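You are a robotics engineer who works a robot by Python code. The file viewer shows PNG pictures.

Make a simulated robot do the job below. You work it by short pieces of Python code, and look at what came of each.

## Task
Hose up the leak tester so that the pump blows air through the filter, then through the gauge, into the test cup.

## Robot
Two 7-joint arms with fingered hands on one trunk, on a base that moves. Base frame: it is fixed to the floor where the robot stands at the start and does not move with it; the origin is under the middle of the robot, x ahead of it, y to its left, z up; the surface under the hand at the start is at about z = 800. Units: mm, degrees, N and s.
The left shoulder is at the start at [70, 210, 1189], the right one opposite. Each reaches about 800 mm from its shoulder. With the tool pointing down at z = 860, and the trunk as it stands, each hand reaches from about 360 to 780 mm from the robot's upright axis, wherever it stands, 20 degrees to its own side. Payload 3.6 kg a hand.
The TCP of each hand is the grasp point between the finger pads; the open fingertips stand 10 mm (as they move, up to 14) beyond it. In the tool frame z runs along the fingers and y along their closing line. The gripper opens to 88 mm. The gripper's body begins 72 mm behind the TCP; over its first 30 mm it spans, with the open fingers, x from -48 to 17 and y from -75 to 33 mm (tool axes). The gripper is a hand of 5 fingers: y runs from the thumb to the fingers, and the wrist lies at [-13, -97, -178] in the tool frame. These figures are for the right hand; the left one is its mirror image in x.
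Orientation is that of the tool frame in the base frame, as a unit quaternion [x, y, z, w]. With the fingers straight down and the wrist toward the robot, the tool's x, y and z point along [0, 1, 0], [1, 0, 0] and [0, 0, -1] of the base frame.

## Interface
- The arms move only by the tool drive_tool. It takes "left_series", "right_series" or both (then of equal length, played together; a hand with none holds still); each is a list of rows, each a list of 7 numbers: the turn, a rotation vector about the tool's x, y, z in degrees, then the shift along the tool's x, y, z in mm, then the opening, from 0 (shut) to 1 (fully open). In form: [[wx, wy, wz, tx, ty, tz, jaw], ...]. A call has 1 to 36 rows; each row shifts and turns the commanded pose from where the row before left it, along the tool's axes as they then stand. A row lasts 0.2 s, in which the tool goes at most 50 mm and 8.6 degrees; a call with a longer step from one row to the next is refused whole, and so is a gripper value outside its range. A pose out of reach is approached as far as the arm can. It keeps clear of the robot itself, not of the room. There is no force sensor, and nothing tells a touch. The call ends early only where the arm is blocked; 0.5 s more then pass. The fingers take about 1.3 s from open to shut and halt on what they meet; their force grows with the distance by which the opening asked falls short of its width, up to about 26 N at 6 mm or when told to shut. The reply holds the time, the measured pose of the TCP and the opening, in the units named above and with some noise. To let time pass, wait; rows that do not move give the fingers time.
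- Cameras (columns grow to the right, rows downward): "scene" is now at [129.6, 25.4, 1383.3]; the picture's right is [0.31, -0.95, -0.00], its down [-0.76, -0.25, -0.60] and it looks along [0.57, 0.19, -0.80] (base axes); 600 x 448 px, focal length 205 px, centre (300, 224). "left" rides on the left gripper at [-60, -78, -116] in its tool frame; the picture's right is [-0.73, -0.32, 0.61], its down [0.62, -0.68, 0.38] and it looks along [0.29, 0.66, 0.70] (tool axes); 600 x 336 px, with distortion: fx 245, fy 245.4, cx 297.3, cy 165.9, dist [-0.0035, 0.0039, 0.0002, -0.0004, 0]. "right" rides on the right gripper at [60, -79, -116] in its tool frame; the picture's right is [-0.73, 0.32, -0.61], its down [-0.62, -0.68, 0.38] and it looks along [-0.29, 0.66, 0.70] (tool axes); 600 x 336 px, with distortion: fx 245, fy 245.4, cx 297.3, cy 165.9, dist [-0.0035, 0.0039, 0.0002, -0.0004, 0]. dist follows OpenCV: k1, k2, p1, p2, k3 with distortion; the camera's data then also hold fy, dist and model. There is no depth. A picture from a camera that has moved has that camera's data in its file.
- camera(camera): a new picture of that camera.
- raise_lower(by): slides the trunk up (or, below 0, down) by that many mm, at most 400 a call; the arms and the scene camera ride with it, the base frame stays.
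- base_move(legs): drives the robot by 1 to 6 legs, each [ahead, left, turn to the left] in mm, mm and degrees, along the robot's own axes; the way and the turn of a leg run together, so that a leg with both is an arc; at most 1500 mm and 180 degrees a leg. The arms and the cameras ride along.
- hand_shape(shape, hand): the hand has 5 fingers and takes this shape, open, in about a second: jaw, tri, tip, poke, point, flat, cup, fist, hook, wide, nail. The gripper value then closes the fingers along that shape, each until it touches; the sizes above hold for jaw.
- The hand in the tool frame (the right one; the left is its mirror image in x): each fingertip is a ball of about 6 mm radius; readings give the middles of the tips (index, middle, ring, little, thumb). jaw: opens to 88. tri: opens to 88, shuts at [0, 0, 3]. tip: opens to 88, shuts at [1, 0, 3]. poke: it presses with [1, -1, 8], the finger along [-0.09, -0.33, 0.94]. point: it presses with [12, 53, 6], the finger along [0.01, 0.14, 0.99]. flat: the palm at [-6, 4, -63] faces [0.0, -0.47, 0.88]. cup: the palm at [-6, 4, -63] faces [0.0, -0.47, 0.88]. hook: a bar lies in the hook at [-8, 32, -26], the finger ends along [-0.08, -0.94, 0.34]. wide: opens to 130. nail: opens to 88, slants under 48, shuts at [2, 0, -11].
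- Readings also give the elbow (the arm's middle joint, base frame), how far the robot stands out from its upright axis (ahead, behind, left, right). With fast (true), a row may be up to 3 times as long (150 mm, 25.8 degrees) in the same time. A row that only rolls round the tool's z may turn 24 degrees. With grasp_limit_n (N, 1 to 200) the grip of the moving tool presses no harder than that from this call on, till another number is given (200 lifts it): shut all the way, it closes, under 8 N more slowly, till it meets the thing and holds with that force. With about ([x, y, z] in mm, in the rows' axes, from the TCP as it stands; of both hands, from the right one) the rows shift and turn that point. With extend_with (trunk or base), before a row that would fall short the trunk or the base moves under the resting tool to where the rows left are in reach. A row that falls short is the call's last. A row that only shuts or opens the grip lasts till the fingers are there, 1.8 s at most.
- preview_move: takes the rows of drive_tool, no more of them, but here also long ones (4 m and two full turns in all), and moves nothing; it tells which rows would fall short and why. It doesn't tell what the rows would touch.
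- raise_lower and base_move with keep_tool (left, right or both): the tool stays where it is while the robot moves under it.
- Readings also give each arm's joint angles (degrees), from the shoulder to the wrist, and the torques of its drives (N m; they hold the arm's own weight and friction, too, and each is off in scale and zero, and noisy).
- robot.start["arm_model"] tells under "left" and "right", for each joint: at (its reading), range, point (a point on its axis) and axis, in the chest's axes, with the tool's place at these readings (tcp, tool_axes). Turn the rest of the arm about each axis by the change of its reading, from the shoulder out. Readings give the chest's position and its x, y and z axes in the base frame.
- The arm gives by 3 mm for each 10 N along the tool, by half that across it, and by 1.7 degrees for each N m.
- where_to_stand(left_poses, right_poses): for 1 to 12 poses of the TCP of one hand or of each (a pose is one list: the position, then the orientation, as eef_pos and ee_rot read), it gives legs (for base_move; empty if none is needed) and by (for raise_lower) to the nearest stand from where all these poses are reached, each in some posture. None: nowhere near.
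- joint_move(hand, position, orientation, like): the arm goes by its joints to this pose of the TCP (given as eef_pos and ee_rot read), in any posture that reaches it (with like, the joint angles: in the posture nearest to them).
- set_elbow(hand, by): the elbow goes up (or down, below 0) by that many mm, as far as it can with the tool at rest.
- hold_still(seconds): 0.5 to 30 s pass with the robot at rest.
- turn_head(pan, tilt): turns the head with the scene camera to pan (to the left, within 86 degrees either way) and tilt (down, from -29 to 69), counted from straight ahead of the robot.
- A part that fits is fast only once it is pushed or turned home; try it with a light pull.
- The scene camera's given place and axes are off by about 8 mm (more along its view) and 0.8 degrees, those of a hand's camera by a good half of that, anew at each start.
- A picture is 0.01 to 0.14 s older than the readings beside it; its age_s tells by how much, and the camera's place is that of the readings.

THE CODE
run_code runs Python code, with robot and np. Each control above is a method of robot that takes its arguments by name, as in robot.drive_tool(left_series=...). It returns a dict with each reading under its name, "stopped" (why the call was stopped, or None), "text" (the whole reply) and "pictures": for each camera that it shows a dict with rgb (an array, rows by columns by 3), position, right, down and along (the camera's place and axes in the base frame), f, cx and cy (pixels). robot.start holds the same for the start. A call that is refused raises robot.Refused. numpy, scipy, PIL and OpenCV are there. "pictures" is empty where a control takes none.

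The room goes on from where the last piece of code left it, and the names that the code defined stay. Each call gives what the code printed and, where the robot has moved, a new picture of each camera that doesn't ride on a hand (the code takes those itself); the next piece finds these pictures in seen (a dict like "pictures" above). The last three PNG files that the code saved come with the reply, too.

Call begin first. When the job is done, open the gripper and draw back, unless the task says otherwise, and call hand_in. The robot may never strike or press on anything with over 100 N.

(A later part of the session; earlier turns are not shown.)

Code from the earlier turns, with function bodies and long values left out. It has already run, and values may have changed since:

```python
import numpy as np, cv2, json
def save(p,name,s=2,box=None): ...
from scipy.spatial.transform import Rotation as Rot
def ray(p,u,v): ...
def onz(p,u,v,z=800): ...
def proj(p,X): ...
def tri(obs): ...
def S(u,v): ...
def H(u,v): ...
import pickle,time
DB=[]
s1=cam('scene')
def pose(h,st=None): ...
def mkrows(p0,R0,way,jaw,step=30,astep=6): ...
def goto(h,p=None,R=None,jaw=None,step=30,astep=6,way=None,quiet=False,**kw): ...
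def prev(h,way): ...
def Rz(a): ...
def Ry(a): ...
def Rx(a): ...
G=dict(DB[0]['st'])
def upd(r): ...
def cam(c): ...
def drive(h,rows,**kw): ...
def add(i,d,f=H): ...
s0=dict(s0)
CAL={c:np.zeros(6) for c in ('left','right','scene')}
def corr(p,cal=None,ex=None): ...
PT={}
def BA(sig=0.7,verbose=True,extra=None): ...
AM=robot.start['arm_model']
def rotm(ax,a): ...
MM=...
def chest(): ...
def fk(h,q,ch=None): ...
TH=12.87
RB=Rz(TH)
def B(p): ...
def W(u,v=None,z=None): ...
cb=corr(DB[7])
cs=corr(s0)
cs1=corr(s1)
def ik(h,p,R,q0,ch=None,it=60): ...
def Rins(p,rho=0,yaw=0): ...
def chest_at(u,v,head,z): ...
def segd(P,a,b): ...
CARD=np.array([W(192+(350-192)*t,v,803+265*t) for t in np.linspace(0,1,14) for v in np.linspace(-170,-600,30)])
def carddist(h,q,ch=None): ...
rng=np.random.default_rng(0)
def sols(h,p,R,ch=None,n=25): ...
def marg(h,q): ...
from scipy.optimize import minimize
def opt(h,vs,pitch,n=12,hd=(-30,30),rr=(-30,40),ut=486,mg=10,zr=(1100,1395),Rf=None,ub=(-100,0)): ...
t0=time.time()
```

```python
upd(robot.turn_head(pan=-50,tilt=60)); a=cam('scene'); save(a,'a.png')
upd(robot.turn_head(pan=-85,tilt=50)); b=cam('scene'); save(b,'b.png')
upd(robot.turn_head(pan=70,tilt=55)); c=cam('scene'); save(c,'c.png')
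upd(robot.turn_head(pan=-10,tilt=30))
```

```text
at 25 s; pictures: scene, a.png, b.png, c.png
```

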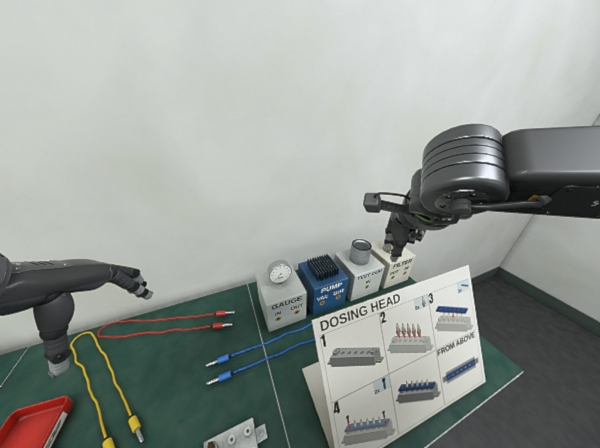

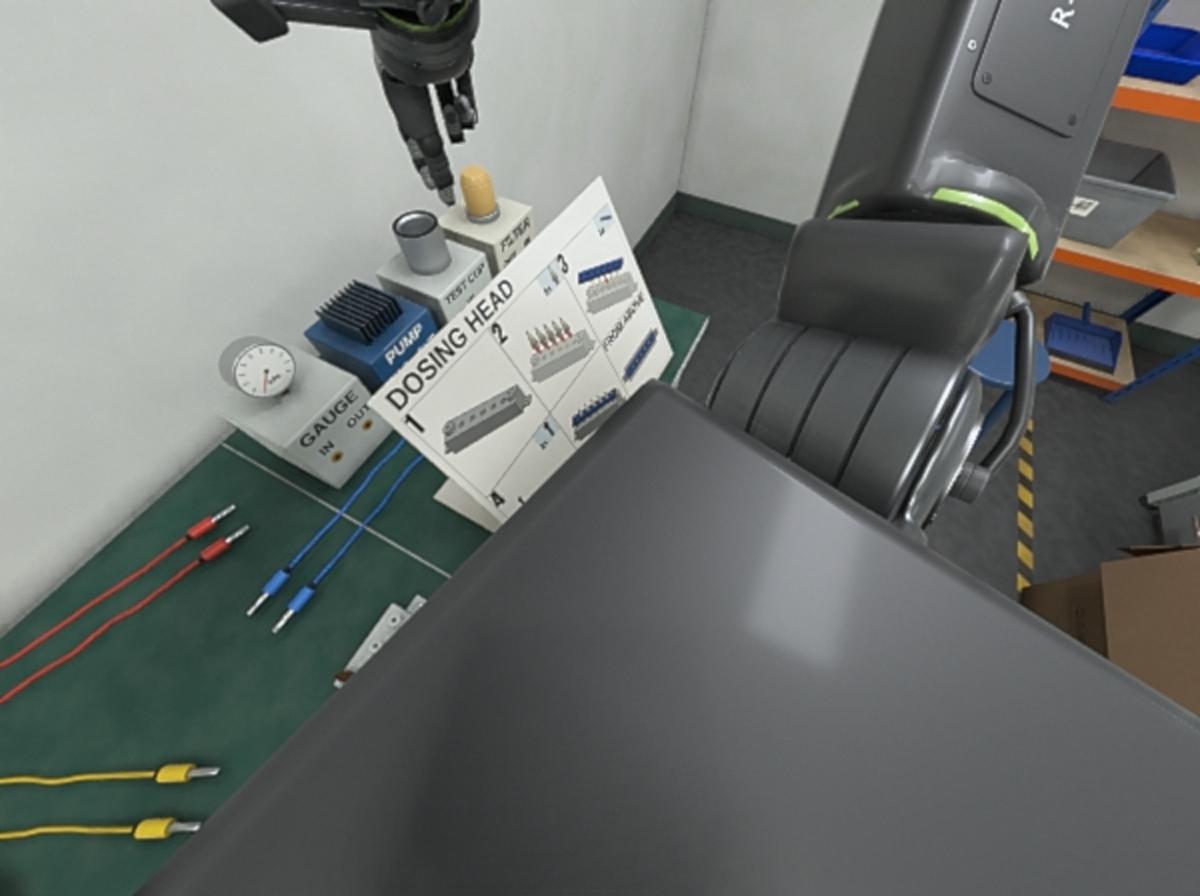

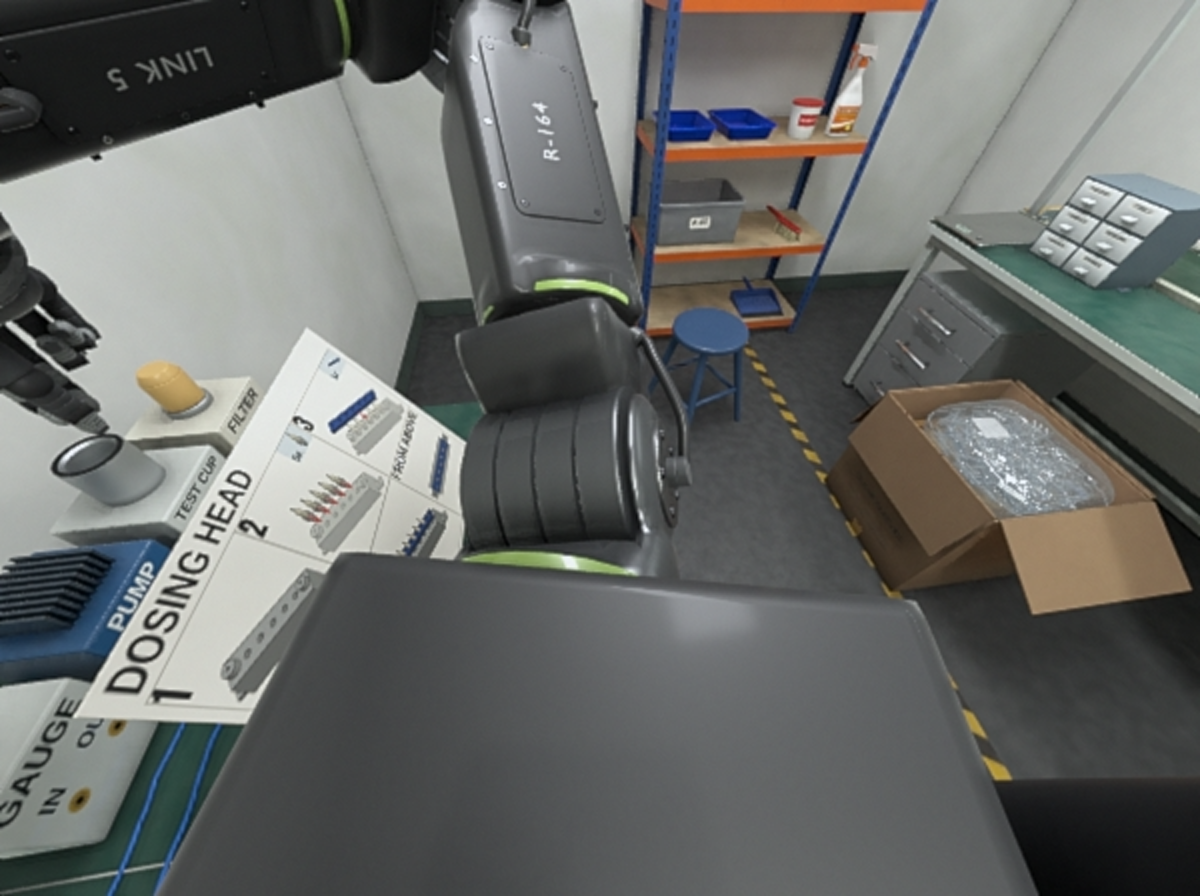

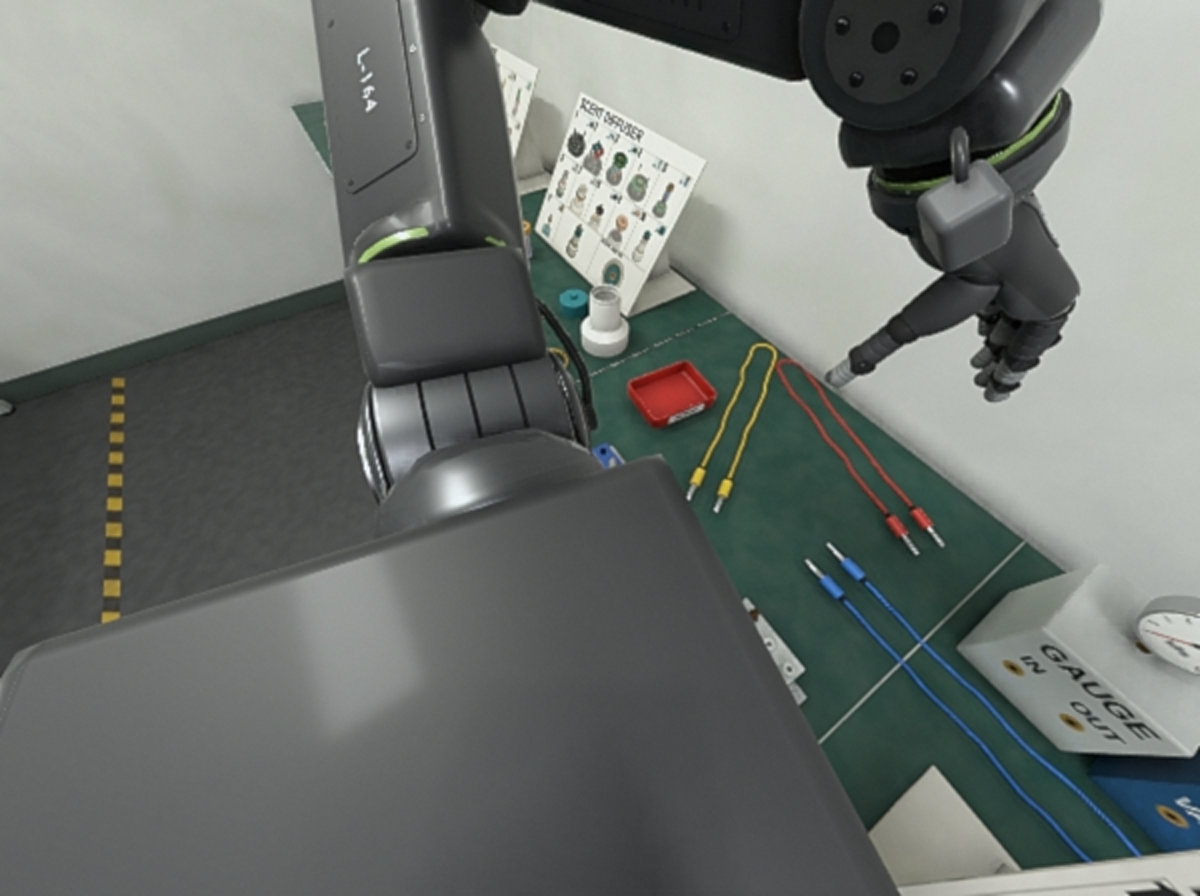

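```python
t0=time.time()
for pt,rr,hd in ((10,(-5,5),(-13,13)),(10,(10,20),(-13,13)),(10,(-20,-10),(-13,13)),(10,(-5,5),(-13,25))):
    print(pt,rr,hd); opt('right',-484,pt,n=10,rr=rr,hd=hd,mg=8)
print(time.time()-t0)
```

```text
10 (-5, 5) (-13, 13)
clear 83 q [  80.   -2.  139.   90. -156.    6.   90.] base u,v-vs,hd,z [  -0.  431.   13. 1313.] roll -5 elbow [ 406. -186. 1236.] wrist [ 443. -372. 1014.]
clear 79 q [ -58.  139.  -16.  104. -118.   33.   -3.] base u,v-vs,hd,z [   0.  440.   13. 1215.] roll 5 elbow [ 361. -390. 1311.] wrist [ 443. -402. 1031.]
clear 70 q [  66.   56. -139.   68.   51.  -40.  164.] base u,v-vs,hd,z [   0.  464.   13. 1395.] roll 5 elbow [ 325. -412. 1298.] wrist [ 443. -403. 1031.]
clear 70 q [  66.   56. -139.   68.   51.  -40.  164.] base u,v-vs,hd,z [   0.  464.   13. 1395.] roll 5 elbow [ 325. -412. 1298.] wrist [ 443. -403. 1031.]
10 (10, 20) (-13, 13)
clear 83 q [ -58.  139.  -16.  104. -112.   19.   -6.] base u,v-vs,hd,z [  -0.  400.   13. 1229.] roll 19 elbow [ 361. -430. 1325.] wrist [ 443. -447. 1045.]
clear 83 q [ -58.  139.  -17.  103. -111.   18.   -7.] base u,v-vs,hd,z [  -0.  403.   13. 1228.] roll 19 elbow [ 361. -427. 1325.] wrist [ 443. -448. 1045.]
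clear 82 q [-58. 139. -22. 100.  77. -11. 164.] base u,v-vs,hd,z [   0.  432.   13. 1225.] roll 20 elbow [ 359. -400. 1321.] wrist [ 443. -452. 1046.]
clear 80 q [127.  24. 139. 104. 156.  -1.  92.] base u,v-vs,hd,z [  -0.  485.   13. 1134.] roll 10 elbow [ 370. -275. 1282.] wrist [ 443. -419. 1037.]
10 (-20, -10) (-13, 13)
clear 103 q [ 54.   5.  80.  95. -55. -46.  13.] base u,v-vs,hd,z [   0.  618.   13. 1100.] roll -20 elbow [367. -56. 926.] wrist [ 443. -334.  979.]
clear 86 q [  94.    9.  139.   97. -143.   12.   58.] base u,v-vs,hd,z [   0.  504.   13. 1226.] roll -10 elbow [ 421. -170. 1227.] wrist [ 443. -359. 1003.]
clear 86 q [  98.   10.  136.   99. -156.   10.   69.] base u,v-vs,hd,z [  -0.  517.   13. 1197.] roll -10 elbow [ 421. -160. 1217.] wrist [ 443. -359. 1003.]
clear 83 q [  93.    8.  132.   97. -146.   11.   63.] base u,v-vs,hd,z [  -0.  542.   13. 1188.] roll -16 elbow [ 421. -127. 1185.] wrist [ 443. -342.  989.]
10 (-5, 5) (-13, 25)
clear 96 q [ 94.  21. 132. 104. 156.  18. 121.] base u,v-vs,hd,z [  -0.  474.   25. 1223.] roll -1 elbow [ 458. -171. 1222.] wrist [ 443. -383. 1020.]
clear 94 q [  80.   25. -139.   90. -107.   71.   16.] base u,v-vs,hd,z [  -0.   52.   25. 1338.] roll 5 elbow [ 449. -578. 1265.] wrist [ 442. -403. 1031.]
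clear 87 q [-58. 139. -58.  97. 117.   9. 129.] base u,v-vs,hd,z [  -0.  554.   25. 1150.] roll 4 elbow [ 416. -211. 1251.] wrist [ 443. -401. 1030.]
clear 75 q [  51.   68. -139.   58.   57.  -22.  164.] base u,v-vs,hd,z [   0.  537.   25. 1395.] roll 5 elbow [ 348. -324. 1296.] wrist [ 443. -403. 1031.]
43.478325843811035
at 25 s; pictures: none, as the robot has not moved
```

```python
bb=DB[11] if False else b
print([B(onz(corr(b),*H(*x),0)) for x in[(890,590),(1000,775),(750,352),(737,420)]],[B(onz(corr(c),*H(*x),0)) for x in[(118,382),(110,620)]])
r=upd(robot.base_move(legs=[[-250,0,0]])); print(r['stopped'],r['robot x, y, heading'])
upd(robot.turn_head(pan=-15,tilt=58)); a=cam('scene'); save(a,'a.png')
upd(robot.turn_head(pan=35,tilt=58)); b=cam('scene'); save(b,'b.png')
print(a['id'],b['id'])
```

```text
[array([-1028.9,  -457.8,    -0. ]), array([-1030.6,    41.2,     0. ]), array([-1032.9, -1765.6,     0. ]), array([ -786.9, -1290.7,     0. ])] [array([-1021.8,  2303.3,     0. ]), array([-1033.8,  1110.8,     0. ])]
None [-251.5, -1.1, 0.2]
13 14
at 30 s; pictures: scene, a.png, b.png
```

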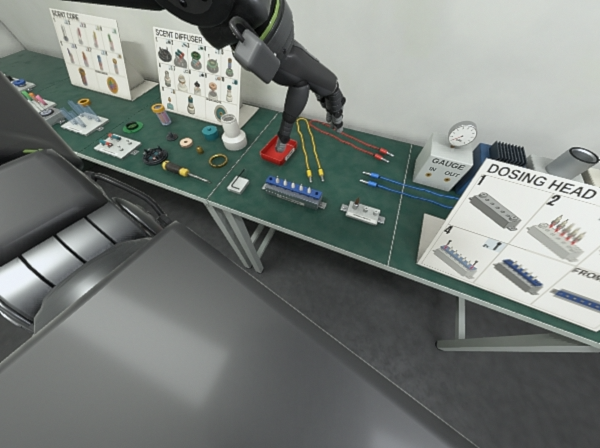

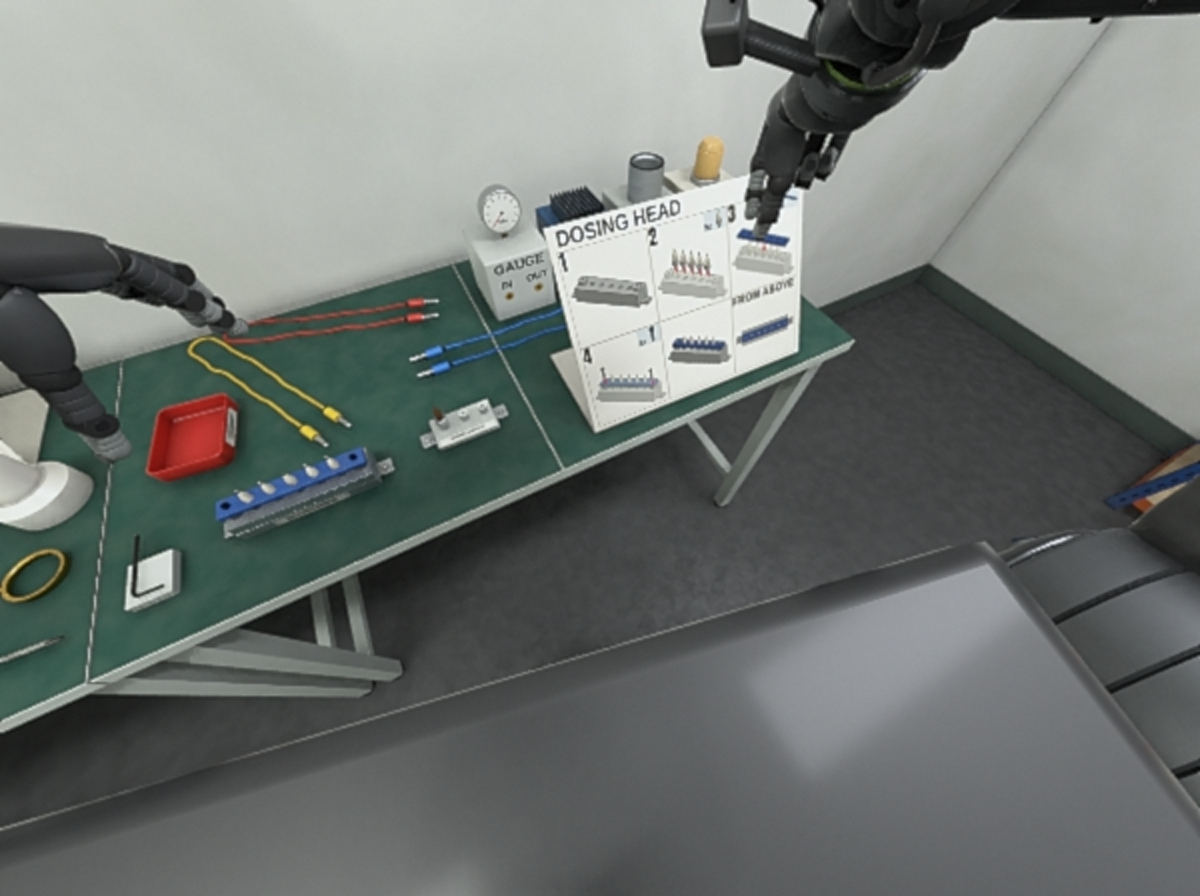

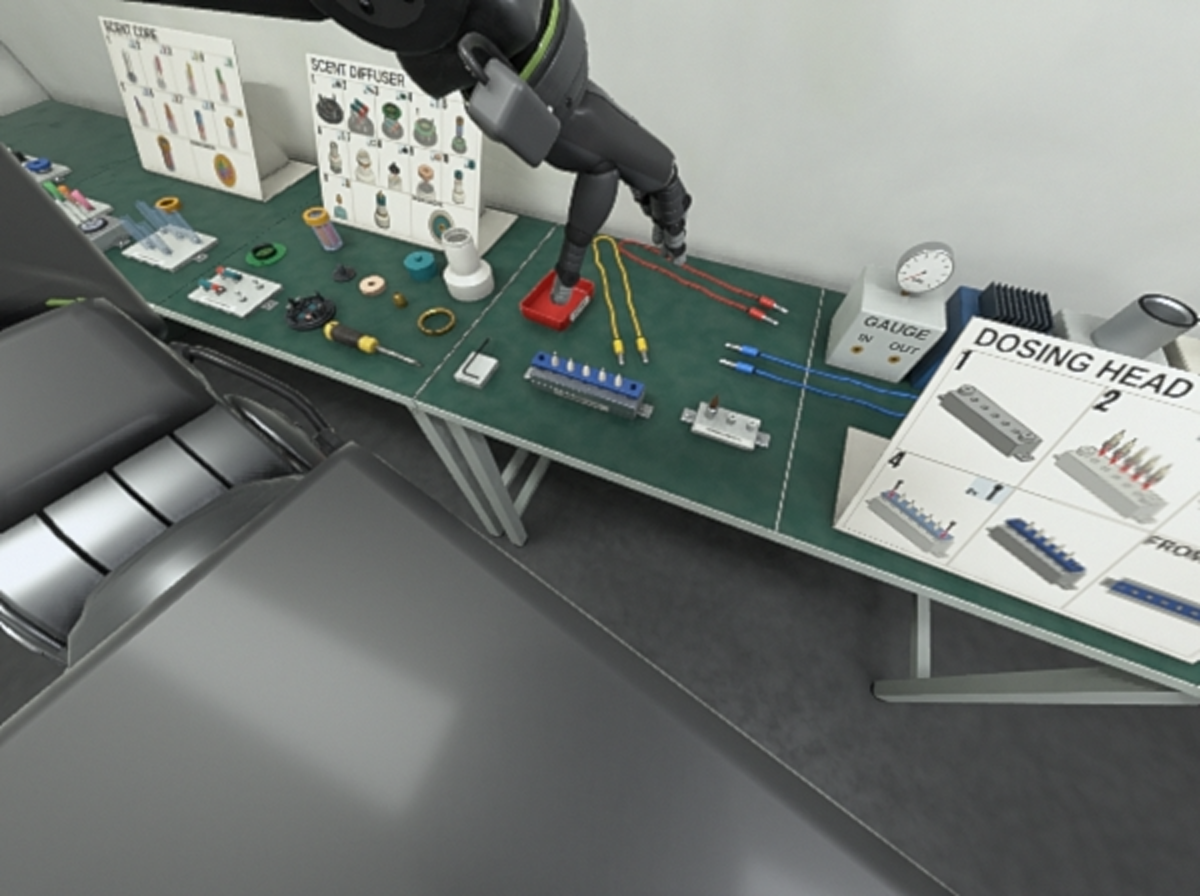

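```python
ca,cb_=corr(DB[13]),corr(DB[14])
print('right leg',B(onz(ca,*H(718,503),0)),B(onz(cb_,*H(874,690),0)))
print('left leg',B(onz(ca,*H(400,672),0)),B(onz(cb_,*H(522,542),0)))
print('corner',B(onz(ca,*H(853,341),801)))
print('plate',[onz(cs,*S(*x),250) for x in[(260,852),(300,900),(320,960)]],[onz(cs1,*x,250) for x in[(215,412),(260,385),(305,367)]])
add(13,dict(gIN=(510,295),gOUT=(538,287),cardTL=(543,228),cardBL=(597,432),footL=(550,356),cardBR=(798,351),dial=(501,213),cupTop=(646,161),filtTop=(712,138)))
add(14,dict(gIN=(856,349),gOUT=(894,360),cardTL=(975,317),cardBL=(834,524),footL=(848,427),cardBR=(1193,660),dial=(926,269),cupTop=(1168,310)))
add(9,dict(cardBR=(1155,898),dial=(418,141),cupTop=(870,142)),S)
add(0,dict(cardTR=(472,177),cardTL=(313,222),cardBL=(329,334),cardBR=(458,279)),lambda u,v:(u,v))
add(10,dict(cardTR=(601,177),cardTL=(367,402),dial=(267,368),cupTop=(415,225),gIN=(338,456)))
add(11,dict(cardTR=(306,328),cardTL=(76,715),cupTop=(88,454),gIN=(79,800)))
add(6,dict(dial=(389,247)));add(7,dict(dial=(695,150)));add(8,dict(dial=(49,122),cupTop=(540,215)));add(2,dict(dial=(308,363)))
print([(d['id'],d['cam']) for d in DB])
BA(verbose=False)
for k in PT: print(k,B(PT[k]))
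print(CAL)
```

```text
right leg [ 194.9 -662.9    0. ] [ 191.6 -669.4    0. ]
left leg [192.8 483.6   0. ] [196.5 475.9   0. ]
corner [ 158.8 -708.8  801. ]
plate [array([ 216.5, -127.5,  250. ]), array([ 186.9, -179.1,  250. ]), array([ 142.1, -209.1,  250. ])] [array([122.5, 323. , 250. ]), array([177.7, 138.8, 250. ]), array([207. , -65.2, 250. ])]
[(0, 'scene'), (1, 'left'), (2, 'right'), (3, 'right'), (4, 'right'), (5, 'right'), (6, 'right'), (7, 'left'), (8, 'right'), (9, 'scene'), (10, 'scene'), (11, 'scene'), (12, 'scene'), (13, 'scene'), (14, 'scene')]
gIN [ 522.3 -152.2  853.3]
gOUT [ 522.2 -212.4  852.9]
vac [ 521.6 -300.5  852.9]
gTL [ 523.6 -121.   925.2]
gBL [ 523.3 -121.5  804.7]
gTR [ 524.4 -245.8  924. ]
gTLb [ 650.8 -121.8  926.7]
pOUT [ 521.6 -361.5  852.7]
gBR [ 522.8 -243.7  806.4]
gTRb [ 652.6 -245.1  924.6]
footL [ 390.8 -173.9  803.9]
cardTL [ 349.5 -173.5 1068. ]
cIN [ 522.8 -481.5  849.8]
fOUT [ 522.7 -600.   850.4]
cardBL [ 197.5 -165.6  814.2]
cardBR [ 182.2 -577.5  818.9]
dial [ 574.5 -183.   976.9]
cupTop [ 585.1 -477.1  992.7]
cardTR [ 330.4 -580.3 1073.3]
{'left': array([-4. , -6.4,  0.2,  0.6, -0.2, -0. ]), 'right': array([ 1.8, -1.6,  4.3,  0.3,  0.2,  0.1]), 'scene': array([ 8.2,  7.9,  9.6, -0.5,  0.3, -0.3])}
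at 30 s; pictures: none, as the robot has not moved
```

```python
CARD=np.array([W(192+(350-192)*t-15*s,-170-430*s,803+267*t) for t in np.linspace(0,1,14) for s in np.linspace(0,1,44)])
SV=dict(gIN=-153,gOUT=-214,pOUT=-364,cIN=-484,fOUT=-604,fIN=-665)
def opt2(vs,pitch,q0,hd=(-13,25),rr=(-10,35),ut=486,mg=8,zr=(1100,1395),vb=(-360,180),ub=(-150,0),h='right',x0b=None):
    lo,hi=MM[h]['rng'].T
    bl=np.r_[lo+mg,ub[0]/5,vb[0]/5,hd[0],zr[0]/5,rr[0],0]; bh=np.r_[hi-mg,ub[1]/5,vb[1]/5,hd[1],zr[1]/5,rr[1],200]
    def ch(x): return chest_at(x[7]*5,x[8]*5,TH+x[9],x[10]*5)
    def eq(x):
        p_,R_,_,_=fk(h,x[:7],ch(x)); return np.r_[(p_-W(ut,vs,850))/5,Rot.from_matrix(Rins(pitch,x[11])@R_.T).as_rotvec(degrees=True)]
    def iq(x): return np.array(carddist(h,x[:7],ch(x)))-x[12]
    x0=np.clip(np.r_[q0,0,(vs+(x0b or 60))/5,20,1330/5,10,50],bl,bh)
    s=minimize(lambda x:-x[12],x0,method='SLSQP',bounds=list(zip(bl,bh)),constraints=[dict(type='eq',fun=eq),dict(type='ineq',fun=iq)],options=dict(maxiter=100))
    x=s.x
    print('ok' if np.abs(eq(x)).max()<.2 else 'FAIL','clear %.0f'%x[12],'q',x[:7].round(),'base',np.array([x[7]*5,x[8]*5,x[9],x[10]*5]).round(),'roll %.0f'%x[11],'elbow',B(fk(h,x[:7],ch(x))[2][3]).round(),'wrist',B(fk(h,x[:7],ch(x))[2][5]).round())
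    return x
for k,vs in SV.items():
    print(k)
    for rr in((0,10),(20,30)):
        opt2(vs,12,[80,25,-139,90,-107,71,16],rr=rr)
    opt2(vs,12,[94,21,132,104,-24,-18,-59],rr=(-10,10),x0b=480)
```

```text
gIN
ok clear 120 q [  64.   57. -139.   86. -136.   58.    9.] base [   0.  180.   25. 1395.] roll 0 elbow [ 395. -143. 1298.] wrist [ 437.  -56. 1021.]
ok clear 92 q [  88.   28. -139.  100. -110.   61.   24.] base [   0. -150.   25. 1299.] roll 20 elbow [ 457. -309. 1267.] wrist [ 437. -120. 1044.]
ok clear 180 q [113. -15. 133. 124. -41.   1. -32.] base [ -27.  162.   25. 1100.] roll -10 elbow [ 357.  174. 1198.] wrist [ 437.  -28. 1002.]
gOUT
ok clear 90 q [  90.   27. -139.  101. -104.   73.   21.] base [  -0. -182.   25. 1273.] roll 8 elbow [ 457. -335. 1253.] wrist [ 437. -143. 1033.]
ok clear 91 q [  94.   33. -119.  108. -104.   73.   21.] base [  -0. -297.   25. 1174.] roll 30 elbow [ 458. -476. 1179.] wrist [ 437. -216. 1047.]
ok clear 136 q [107.  -8. 127. 122. -36.  -7. -40.] base [ -28.  157.   25. 1109.] roll -10 elbow [ 385.  137. 1181.] wrist [ 437.  -89. 1002.]
pOUT
ok clear 95 q [  94.   28. -139.  105. -103.   73.   21.] base [   0. -338.   25. 1249.] roll 10 elbow [ 458. -496. 1249.] wrist [ 437. -298. 1035.]
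ok clear 95 q [  95.   35. -138.  109. -111.   61.   24.] base [  -0. -360.   25. 1252.] roll 25 elbow [ 456. -557. 1252.] wrist [ 437. -349. 1046.]
ok clear 93 q [ 93.  21. 136. 104. -37. -25. -45.] base [  -0.   68.   25. 1254.] roll 9 elbow [ 458.  -96. 1247.] wrist [ 437. -296. 1035.]
cIN
ok clear 97 q [  81.   39. -139.  100. -118.   73.   18.] base [  -0. -360.   25. 1323.] roll 5 elbow [ 447. -579. 1262.] wrist [ 437. -403. 1029.]
ok clear 97 q [  76.   47. -139.   99. -130.   52.   20.] base [  -0. -360.   25. 1363.] roll 23 elbow [ 432. -624. 1290.] wrist [ 437. -462. 1046.]
ok clear 97 q [ 94.  20. 137. 106. -33. -23. -49.] base [  -0.  -64.   25. 1250.] roll 9 elbow [ 458. -220. 1252.] wrist [ 437. -415. 1034.]
fOUT
ok clear 96 q [  68.   49. -139.   90. -131.   64.   13.] base [  -0. -360.   25. 1389.] roll 3 elbow [ 417. -639. 1290.] wrist [ 437. -515. 1025.]
ok clear 98 q [  68.   63. -139.   92. -139.   31.   12.] base [  -0. -360.   25. 1395.] roll 30 elbow [ 386. -704. 1318.] wrist [ 437. -606. 1047.]
ok clear 102 q [ 95.  21. 136. 106. -30. -22. -53.] base [  -0. -168.   25. 1244.] roll 7 elbow [ 458. -331. 1248.] wrist [ 437. -527. 1031.]
fIN
ok clear 96 q [  67.   60. -139.   89. -137.   50.    9.] base [   0. -360.   25. 1395.] roll 10 elbow [ 391. -694. 1309.] wrist [ 437. -599. 1036.]
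ok clear 120 q [  70.   73. -139.   91. -136.   27.    0.] base [   0. -360.   25. 1377.] roll 30 elbow [ 358. -742. 1319.] wrist [ 437. -667. 1047.]
ok clear 104 q [ 95.  21. 136. 106. -28. -22. -55.] base [  -0. -230.   25. 1246.] roll 6 elbow [ 458. -393. 1249.] wrist [ 437. -587. 1031.]
at 30 s; pictures: none, as the robot has not moved
```

```python
def base(): 
    x,y,hd=G['robot x, y, heading']; b=B([x,y,0]); return np.array([b[0],b[1],hd-TH])
def base_to(u,v,hd=None,**kw):
    if hd is not None and abs(hd-base()[2])>1:
        r=upd(robot.base_move(legs=[[0,0,float(hd-base()[2])]],**kw))
        if r['stopped']: print('STOPPED',r['stopped']); return False
    x,y,h=G['robot x, y, heading']; d=Rz(h).T@(W(u,v,0)-[x,y,0])
    if np.linalg.norm(d)>3:
        r=upd(robot.base_move(legs=[[float(d[0]),float(d[1]),0]],**kw))
        if r['stopped']: print('STOPPED',r['stopped']); return False
    print('base',base(),'chest z',G['chest position'][2]); return True
def trunk_to(z,**kw):
    r=upd(robot.raise_lower(by=float(z-G['chest position'][2]),**kw)); print('chest',r['chest position'],r['stopped'])
def stat(h='right'):
    q=G[h+'_joint angles']; p_,R_,pts,_=fk(h,q)
    print(h,'tcp',B(pose(h)[0]),'q',np.round(q),'elbow',B(pts[3]).round(),'wrist',B(pts[5]).round(),'card %.0f %.0f'%carddist(h,q),'open',G[h+'_opening'])
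def Rpick(psi,p=12,rho=0):
    # psi: direction of the pin in the bench frame, 0 = toward the wall, 90 = left
    return Rins(p,rho,psi)
trunk_to(1280)
base_to(-60,60,25)
upd(robot.turn_head(pan=-30,tilt=52))
stat();stat('left')
for psi in (90,45,0):
    q=ik('right',W(494,17,810),Rpick(psi),G['right_joint angles']); print(psi,q)
```

```text
chest [-247.5, -0.6, 1281.4] None
base [-59.8  61.8  25. ] chest z 1281.4
right tcp [ 426.8   12.2 1259.9] q [ 161.   57. -135.  131.  -90.   81.  -92.] elbow [ 267. -288. 1449.] wrist [ 327.   -2. 1439.] card 378 333 open 13.5
left tcp [ 179.6  372.9 1259.6] q [ -4. 117.  38. 142. 107. -58.  44.] elbow [-169.  536. 1434.] wrist [  80.  382. 1439.] card 717 661 open 88.1
90 None
45 [  82.    31.3 -141.1   94.3 -138.9   67.   -10.3]
0 [  79.5   21.4 -136.5   74.9 -102.1   75.6    4. ]
at 38 s; pictures: scene
```

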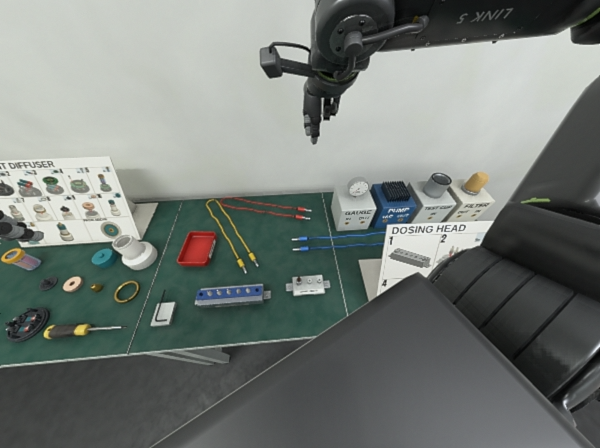

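```python
print(prev('right',[(W(450,0,1100),Rpick(80)),(W(450,0,950),Rpick(90)),(W(450,17,810),Rpick(90))]))
goto('right',W(450,0,1120),Rpick(80),jaw=0.4); stat()
a=cam('right'); save(a,'a.png')
goto('right',W(440,0,980),Rpick(90)); stat()
b=cam('right'); save(b,'b.png'); print(a['id'],b['id'])
```

```text
right hand would fall short: row 3 (row 3: joint 5 at its end (1 is at the shoulder); short by 103.0 mm and 0.0 degrees; another posture of the arm reaches the last pose; with extend_with the robot looks for a place from which the rows are in reach)
right fingertips at the last pose, as now bent (base frame): [[445.0, 127.0, 809.0], [449.0, 114.0, 805.0], [435.0, 86.0, 852.0], [437.0, 75.0, 855.0], [422.0, 115.0, 808.0]]
right at [ 438.6  100.3 1121.2] err [-0.1  0.1  1.2] ang 0.2 open 34.9 q [138.3, 70.5, -139.2, 139.5, -122.2, 74.8, -69.4]
right tcp [ 449.9    0.1 1121.2] q [ 138.   70. -139.  140. -122.   75.  -69.] elbow [ 299. -317. 1352.] wrist [ 344.  -34. 1293.] card 247 282 open 34.9
right at [430.2  99.3 979.5] err [ 1.3  1.3 -0.5] ang 0.3 open 34.9 q [94.2, 74.3, -123.8, 134.6, -153.3, 62.9, -69.0]
right tcp [441.5   1.  979.5] q [  94.   74. -124.  135. -153.   63.  -69.] elbow [ 311. -318. 1268.] wrist [ 343.  -51. 1152.] card 124 201 open 34.9
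15 16
at 42 s; pictures: scene, a.png, b.png
```

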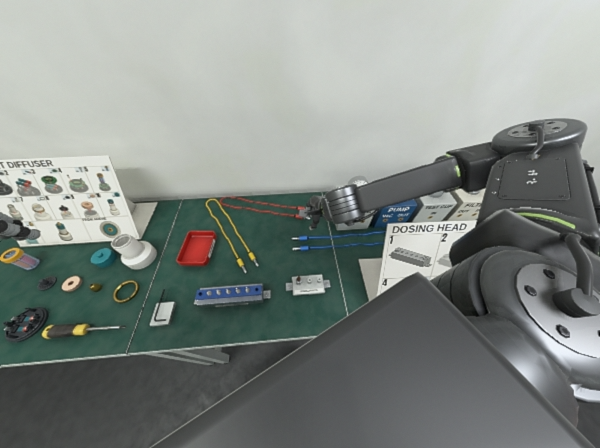

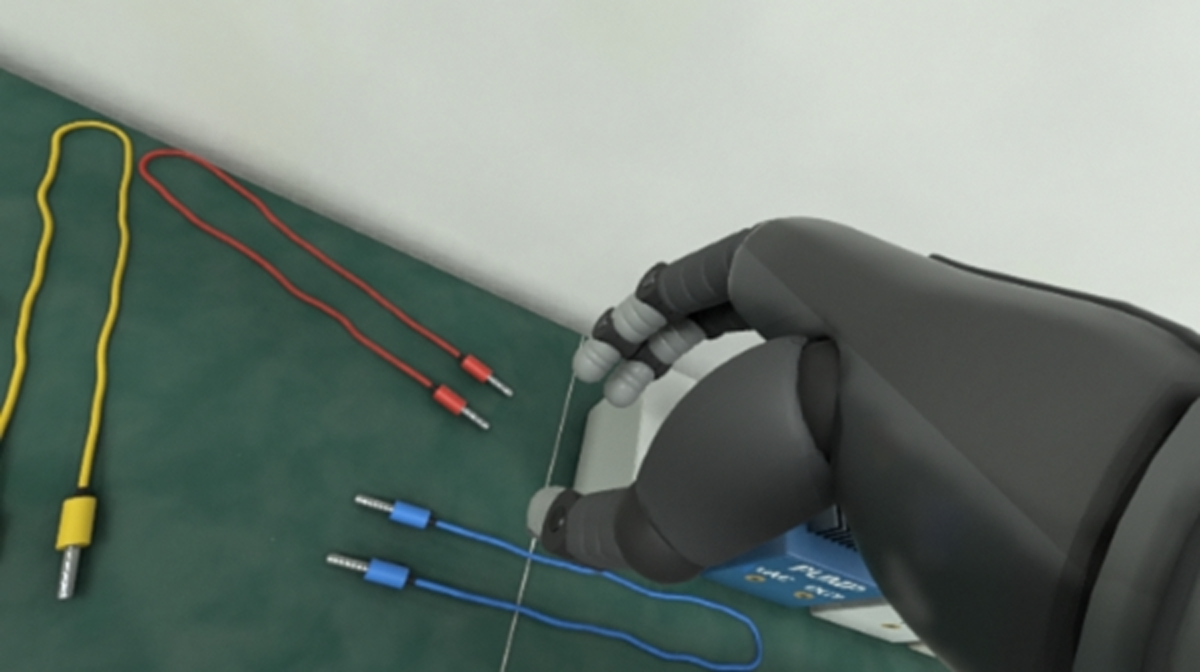

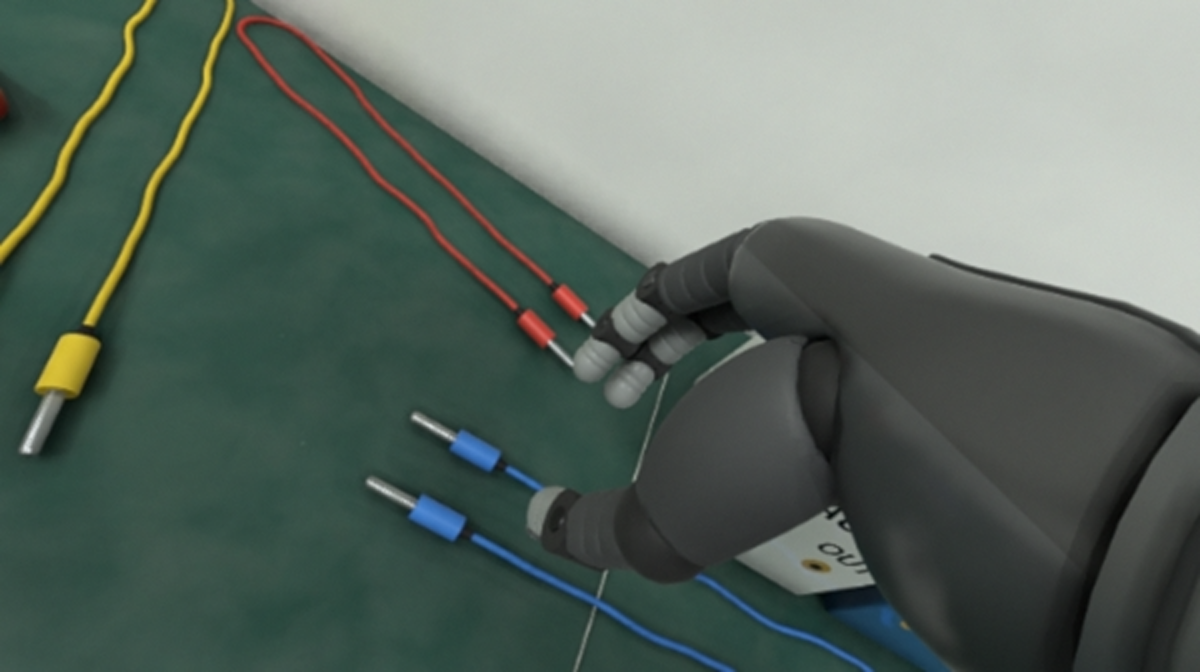

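```python
def simpath(q,way,ch=None,h='right',n=12):
    p0,R0,_,_=fk(h,q,ch); out=[]
    for p1,R1 in way:
        rv=Rot.from_matrix(R0.T@R1).as_rotvec()
        for t in np.linspace(0,1,n+1)[1:]:
            q=ik(h,p0+(p1-p0)*t,R0@Rot.from_rotvec(rv*t).as_matrix(),q,ch)
            if q is None: return out,False
            out.append(q)
        p0,R0=p1,R1
    return out,True
o,ok=simpath(np.array(DB[15]['st']['right_joint angles']),[(W(440,0,980),Rpick(90))]); print(o[-1])
c15,c16=corr(DB[15]),corr(DB[16])
for n,a,b in [('b2 tip',(329,559),(368,482)),('b2 front',(369,570),(417,508)),('b2 rear',(406,579),(459,528)),('b1 tip',(357,499),(413,416)),('b1 front',(394,511),(457,443)),('b1 rear',(428,519),(496,461)),('y tip',(66,594),(30,450)),('y front',(73,540),(57,386)),('y rear',(80,503),(79,343))]:
    X,e=tri([(c15,*H(*a)),(c16,*H(*b))]); print(n,B(X),e,B(onz(c16,*H(*b),809)))
save(DB[16],'a.png',8,(165,190,285,280)); save(DB[16],'b.png',8,(0,150,90,240))
def opt3(pb,R,q0,hd=(0,25),mg=8,zr=(1100,1395),vb=(-340,200),ub=(-150,0),h='right',cl=130,pr=True):
    lo,hi=MM[h]['rng'].T
    bl=np.r_[lo,ub[0]/5,vb[0]/5,hd[0],zr[0]/5,0]; bh=np.r_[hi,ub[1]/5,vb[1]/5,hd[1],zr[1]/5,60]
    def ch(x): return chest_at(x[7]*5,x[8]*5,TH+x[9],x[10]*5)
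    def eq(x):
        p_,R_,_,_=fk(h,x[:7],ch(x)); return np.r_[(p_-W(pb))/5,Rot.from_matrix(R@R_.T).as_rotvec(degrees=True)]
    def iq(x): return np.r_[np.array(carddist(h,x[:7],ch(x)))-cl,x[:7]-lo-x[11],hi-x[:7]-x[11]]
    x0=np.clip(np.r_[q0,0,(pb[1]+150)/5,20,1250/5,10],bl,bh)
    s=minimize(lambda x:-x[11],x0,method='SLSQP',bounds=list(zip(bl,bh)),constraints=[dict(type='eq',fun=eq),dict(type='ineq',fun=iq)],options=dict(maxiter=100))
    x=s.x
    if pr: print('ok' if np.abs(eq(x)).max()<.2 else 'FAIL','marg %.0f'%x[11],'card %.0f'%min(carddist(h,x[:7],ch(x))),'q',x[:7].round(),'base',np.array([x[7]*5,x[8]*5,x[9],x[10]*5]).round(),'elbow',B(fk(h,x[:7],ch(x))[2][3]).round(),'wrist',B(fk(h,x[:7],ch(x))[2][5]).round())
    return x
q0=np.array(G['right_joint angles'])
for psi in (90,45,0): opt3([470,17,810],Rpick(psi),q0,hd=(25,25.01))
opt3([470,17,810],Rpick(90),q0,hd=(-15,25))
```

```text
[ 113.9   67.  -147.   134.4 -154.5   59.   -58.6]
b2 tip [449.4  57.4 804.7] [1.2 1.2] [448.7  56.  809. ]
b2 front [448.9  27.4 807.9] [1.6 1.6] [448.9  25.9 809. ]
b2 rear [448.7   1.  813.9] [0.5 0.5] [450.1  -0.  809. ]
b1 tip [493.8  58.  808. ] [1.1 1.1] [493.7  56.8 809. ]
b1 front [494.4  27.4 804. ] [1.8 1.8] [492.5  25.7 809. ]
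b1 rear [495.2   0.4 808.1] [1.3 1.3] [494.8  -0.8 809. ]
y tip [395.5 187.3 800.3] [0.7 0.7] [395.3 182.6 809. ]
y front [422.4 203.1 801.6] [0.6 0.6] [421.6 198.6 809. ]
y rear [442.4 212.5 805.1] [1. 1.] [442.3 209.6 809. ]
FAIL marg 0 card 124 q [  76.   12. -147.   92. -164.   60.  -16.] base [  -0.  -61.   25. 1372.] elbow [ 432. -146. 1276.] wrist [ 361.  -12. 1025.]
ok marg 29 card 154 q [  54.    8. -118.   31. -135.   52.  -40.] base [-150.  -20.   25. 1383.] elbow [ 226.  -96. 1192.] wrist [367.  51. 981.]
ok marg 24 card 252 q [  52.   22. -123.   27. -107.   57.  -26.] base [-150.  200.   25. 1395.] elbow [ 240.   50. 1203.] wrist [421. 114. 981.]
ok marg 30 card 130 q [  53.   23. -117.   32. -134.    1.  -97.] base [-150.  200.    8. 1388.] elbow [ 182.  -63. 1201.] wrist [373. -32. 981.]
at 42 s; pictures: a.png, b.png
```

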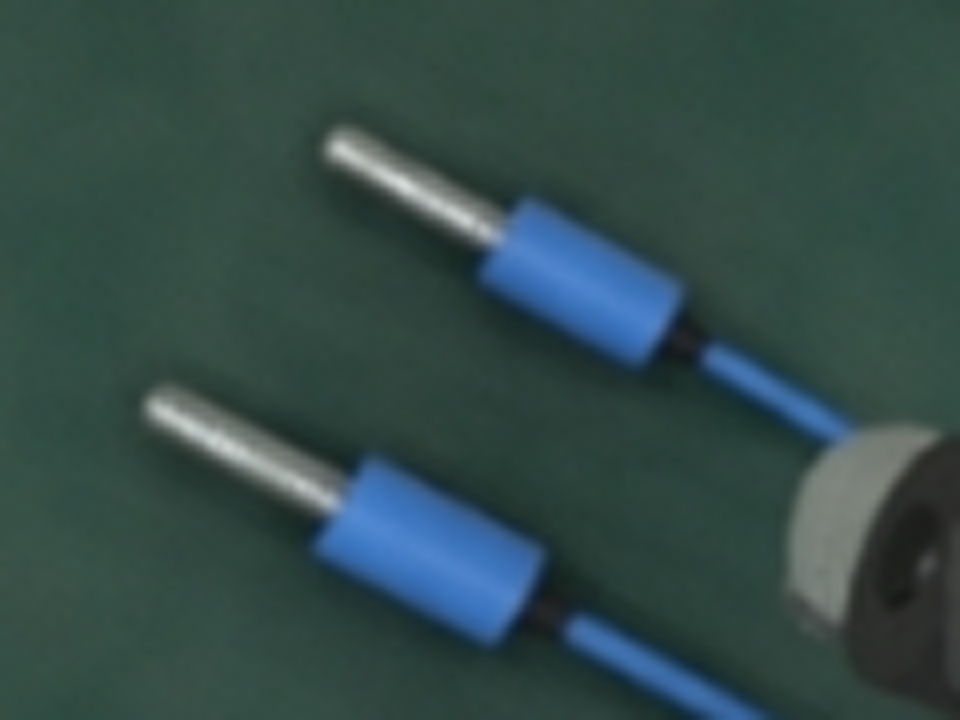

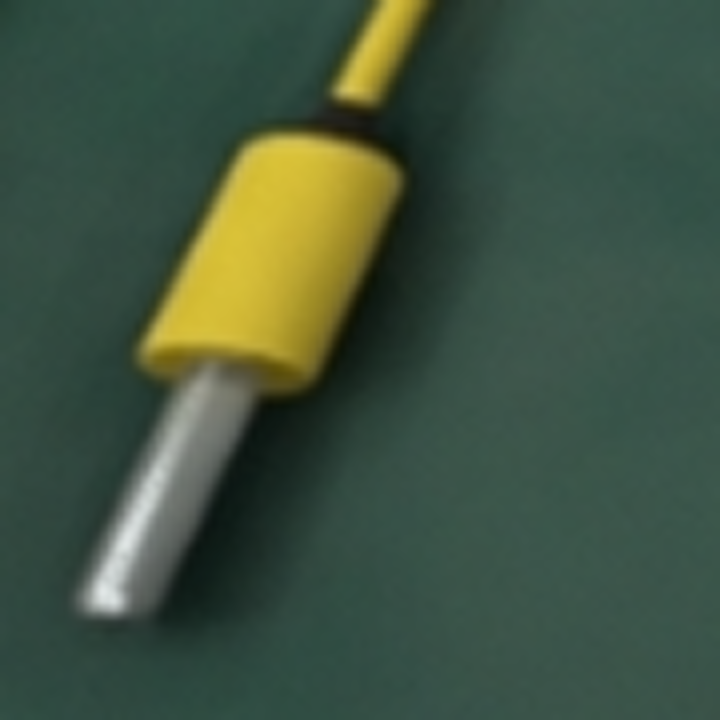

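```python
c8=corr(DB[8]);c6=corr(DB[6]);c2=corr(DB[2]);c13=corr(DB[13]);c10=corr(DB[10])
print('fin FL',B(tri([(c8,*H(292,232)),(c6,*H(503,352)),(c2,*H(451,480))])[0]))
print('fin BR',B(tri([(c8,*H(399,168)),(c2,*H(561,417))])[0]))
print('filter top',B(tri([(c13,*H(711,143)),(c10,*H(475,174)),(c8,*H(655,243)),(corr(s0),*S(1110,160))])[0]))
def onu(p,u_,v_,u=522):
    o,d=ray(p,u_,v_); o=B(o); d=B(d); return o+d*(u-o[0])/d[0]
print('dial rim',onu(c6,*H(343,230),574),onu(c6,*H(437,264),574))
print('cup rim',B(onz(c8,*H(510,200),992)),B(onz(c8,*H(571,230),992)),B(onz(c8,*H(550,248),992)))
CR=np.array([[-0.73,0.32,-0.61],[-0.62,-0.68,0.38],[-0.29,0.66,0.70]]).T
CAMP=np.array([np.array([60,-79,-116])+CR@[a,b,c] for a in np.linspace(-21,21,5) for b in np.linspace(-21,21,5) for c in(-24,-12,2)])
def sdbox(P,lo,hi):
    d=np.maximum(np.array(lo)-P,P-np.array(hi)); return np.linalg.norm(np.maximum(d,0),axis=1)+np.minimum(d.max(1),0)
def sdcyl(P,u,v,r,z1):
    d=np.c_[np.hypot(P[:,0]-u,P[:,1]-v)-r,P[:,2]-z1]; return np.linalg.norm(np.maximum(d,0),axis=1)+np.minimum(d.max(1),0)
def sdenv(P):
    return np.min([sdbox(P,[522,-698,700],[652,-121,924]),sdbox(P,[570,-219,900],[602,-149,1012]),sdbox(P,[550,-372,900],[625,-296,962]),sdcyl(P,586,-484,32,994),sdcyl(P,586,-635,24,1012),746-P[:,0]],axis=0)
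def camclear(p,R): return sdenv((CAMP@R.T+p)@RB).min()
for pt in (8,12):
  print('pitch',pt,'rolls',list(range(-15,36,5)))
  for k,vs in SV.items(): print(k,[round(camclear(W(508,vs,850),Rins(pt,r_))) for r_ in range(-15,36,5)])
```

```text
fin FL [ 545.6 -292.8  961.7]
fin BR [ 623.8 -366.9  958.9]
filter top [ 584.1 -624.   995.5]
dial rim [ 574.  -152.1  967.6] [ 574.  -215.7  986.4]
cup rim [ 595.1 -449.7  992. ] [ 579.8 -511.5  992. ] [ 554.4 -483.1  992. ]
pitch 8 rolls [-15, -10, -5, 0, 5, 10, 15, 20, 25, 30, 35]
gIN [71, 67, 63, 58, 47, 35, 24, 13, 3, -4, -10]
gOUT [21, 22, 12, 2, -6, -10, -12, -12, -10, -8, -3]
pOUT [-2, 9, 12, 9, 9, 9, 12, 17, 22, 25, 27]
cIN [-17, -11, -5, 4, 17, 14, 3, -6, -6, -5, -5]
fOUT [-30, -24, -17, -10, -3, 5, 15, 27, 16, 6, -5]
fIN [-2, 9, 19, 16, 6, -5, -15, -16, -11, -6, 2]
pitch 12 rolls [-15, -10, -5, 0, 5, 10, 15, 20, 25, 30, 35]
gIN [74, 70, 66, 62, 50, 39, 28, 16, 6, -3, -3]
gOUT [24, 24, 15, 5, -1, -4, -3, -3, -3, -3, 3]
pOUT [1, 12, 15, 12, 12, 12, 15, 20, 25, 28, 30]
cIN [-11, -6, -1, 5, 19, 17, 6, -2, -2, -2, -1]
fOUT [-20, -16, -10, -3, 4, 11, 21, 31, 20, 9, -2]
fIN [1, 12, 22, 19, 9, -1, -8, -7, -4, 3, 10]
at 42 s; pictures: none, as the robot has not moved
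```

```python
def family(p,R,q0,ch=None,h='right',step=8,n=30):
    q=ik(h,p,R,q0,ch,it=150)
    if q is None:
        ss=[s for s in sols(h,p,R,ch,30) if s[2]<0 and s[5]>-10 and s[4]<0] 
        if not ss: return []
        q=ss[0]
    out=[q]
    for sg in(1,-1):
        qq=q.copy(); pn=None
        for i in range(n):
            p_,R_,pts,ax=fk(h,qq,ch); J=np.vstack([np.cross(ax,p_-pts).T/300,ax.T]); nv=np.linalg.svd(J)[2][-1]
            nv=nv*(np.sign(nv[2])*sg if pn is None else np.sign(nv@pn)); pn=nv
            q2=qq+nv*step
            if marg(h,q2)<0: break
            q2=ik(h,p,R,q2,ch)
            if q2 is None: break
            qq=q2; out.append(qq) if sg>0 else out.insert(0,qq)
    return out
def showfam(pb,R,bs,q0=None,ev=3,h='right'):
    ch=chest_at(bs[0],bs[1],TH+bs[2],bs[3]); f=family(W(pb),R,G[h+'_joint angles'] if q0 is None else q0,ch,h)
    print('base',bs,len(f))
    for q in f[::ev][:8]: print('   ',q.round(),'elbow',B(fk(h,q,ch)[2][3]).round(),'card %.0f'%min(carddist(h,q,ch)))
for bs in[(-60,200,25,1280),(-60,200,0,1280),(-60,200,0,1180),(-100,200,10,1250),(-20,200,0,1350)]: showfam([470,10,811],Rpick(90,10),bs)
```

```text
base (-60, 200, 25, 1280) 0
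base (-60, 200, 0, 1280) 22
    [  72.   41. -121.   88. -164.   31.  -73.] elbow [ 238. -194. 1188.] card 74
    [  62.   44. -106.   88. -160.   33.  -88.] elbow [ 215. -205. 1160.] card 71
    [  51.   45.  -90.   88. -157.   37. -101.] elbow [ 191. -209. 1132.] card 71
    [  40.   44.  -73.   88. -156.   40. -113.] elbow [ 167. -205. 1102.] card 74
    [  29.   41.  -57.   88. -155.   44. -126.] elbow [ 143. -192. 1071.] card 80
    [  20.   34.  -41.   88. -156.   48. -139.] elbow [ 119. -167. 1039.] card 90
    [  13.   25.  -25.   88. -159.   52. -152.] elbow [  98. -129. 1010.] card 105
    [   9.   14.  -11.   88. -163.   56. -167.] elbow [ 84. -79. 990.] card 123
base (-60, 200, 0, 1180) 28
    [ 101.   38. -145.  104. -158.   31.  -60.] elbow [ 258. -188. 1204.] card 73
    [  93.   45. -132.  104. -152.   35.  -75.] elbow [ 240. -213. 1172.] card 63
    [  82.   50. -117.  104. -148.   39.  -88.] elbow [ 220. -230. 1138.] card 58
    [  70.   53. -101.  104. -146.   44.  -99.] elbow [ 201. -238. 1104.] card 54
    [  57.   53.  -84.  104. -146.   49. -109.] elbow [ 183. -239. 1069.] card 52
    [  44.   51.  -66.  104. -147.   54. -118.] elbow [ 164. -232. 1034.] card 54
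    [  32.   46.  -50.  104. -148.   59. -128.] elbow [ 145. -216.  996.] card 59
    [  22.   38.  -34.  104. -151.   65. -139.] elbow [ 125. -186.  956.] card 70
base (-100, 200, 10, 1250) 26
    [  79.   52. -127.   92. -162.   29.  -69.] elbow [ 239. -186. 1194.] card 77
    [  69.   56. -112.   92. -157.   32.  -83.] elbow [ 220. -200. 1170.] card 73
    [  57.   57.  -95.   92. -154.   35.  -95.] elbow [ 201. -207. 1144.] card 71
    [  44.   57.  -78.   92. -152.   38. -105.] elbow [ 182. -209. 1118.] card 71
    [  32.   54.  -60.   92. -151.   42. -116.] elbow [ 161. -206. 1090.] card 73
    [  22.   49.  -43.   92. -151.   46. -127.] elbow [ 140. -194. 1057.] card 78
    [  14.   41.  -27.   92. -152.   51. -139.] elbow [ 117. -169. 1022.] card 88
    [   9.   30.  -13.   92. -156.   56. -153.] elbow [  97. -130.  989.] card 103
base (-20, 200, 0, 1350) 0
at 42 s; pictures: none, as the robot has not moved
```

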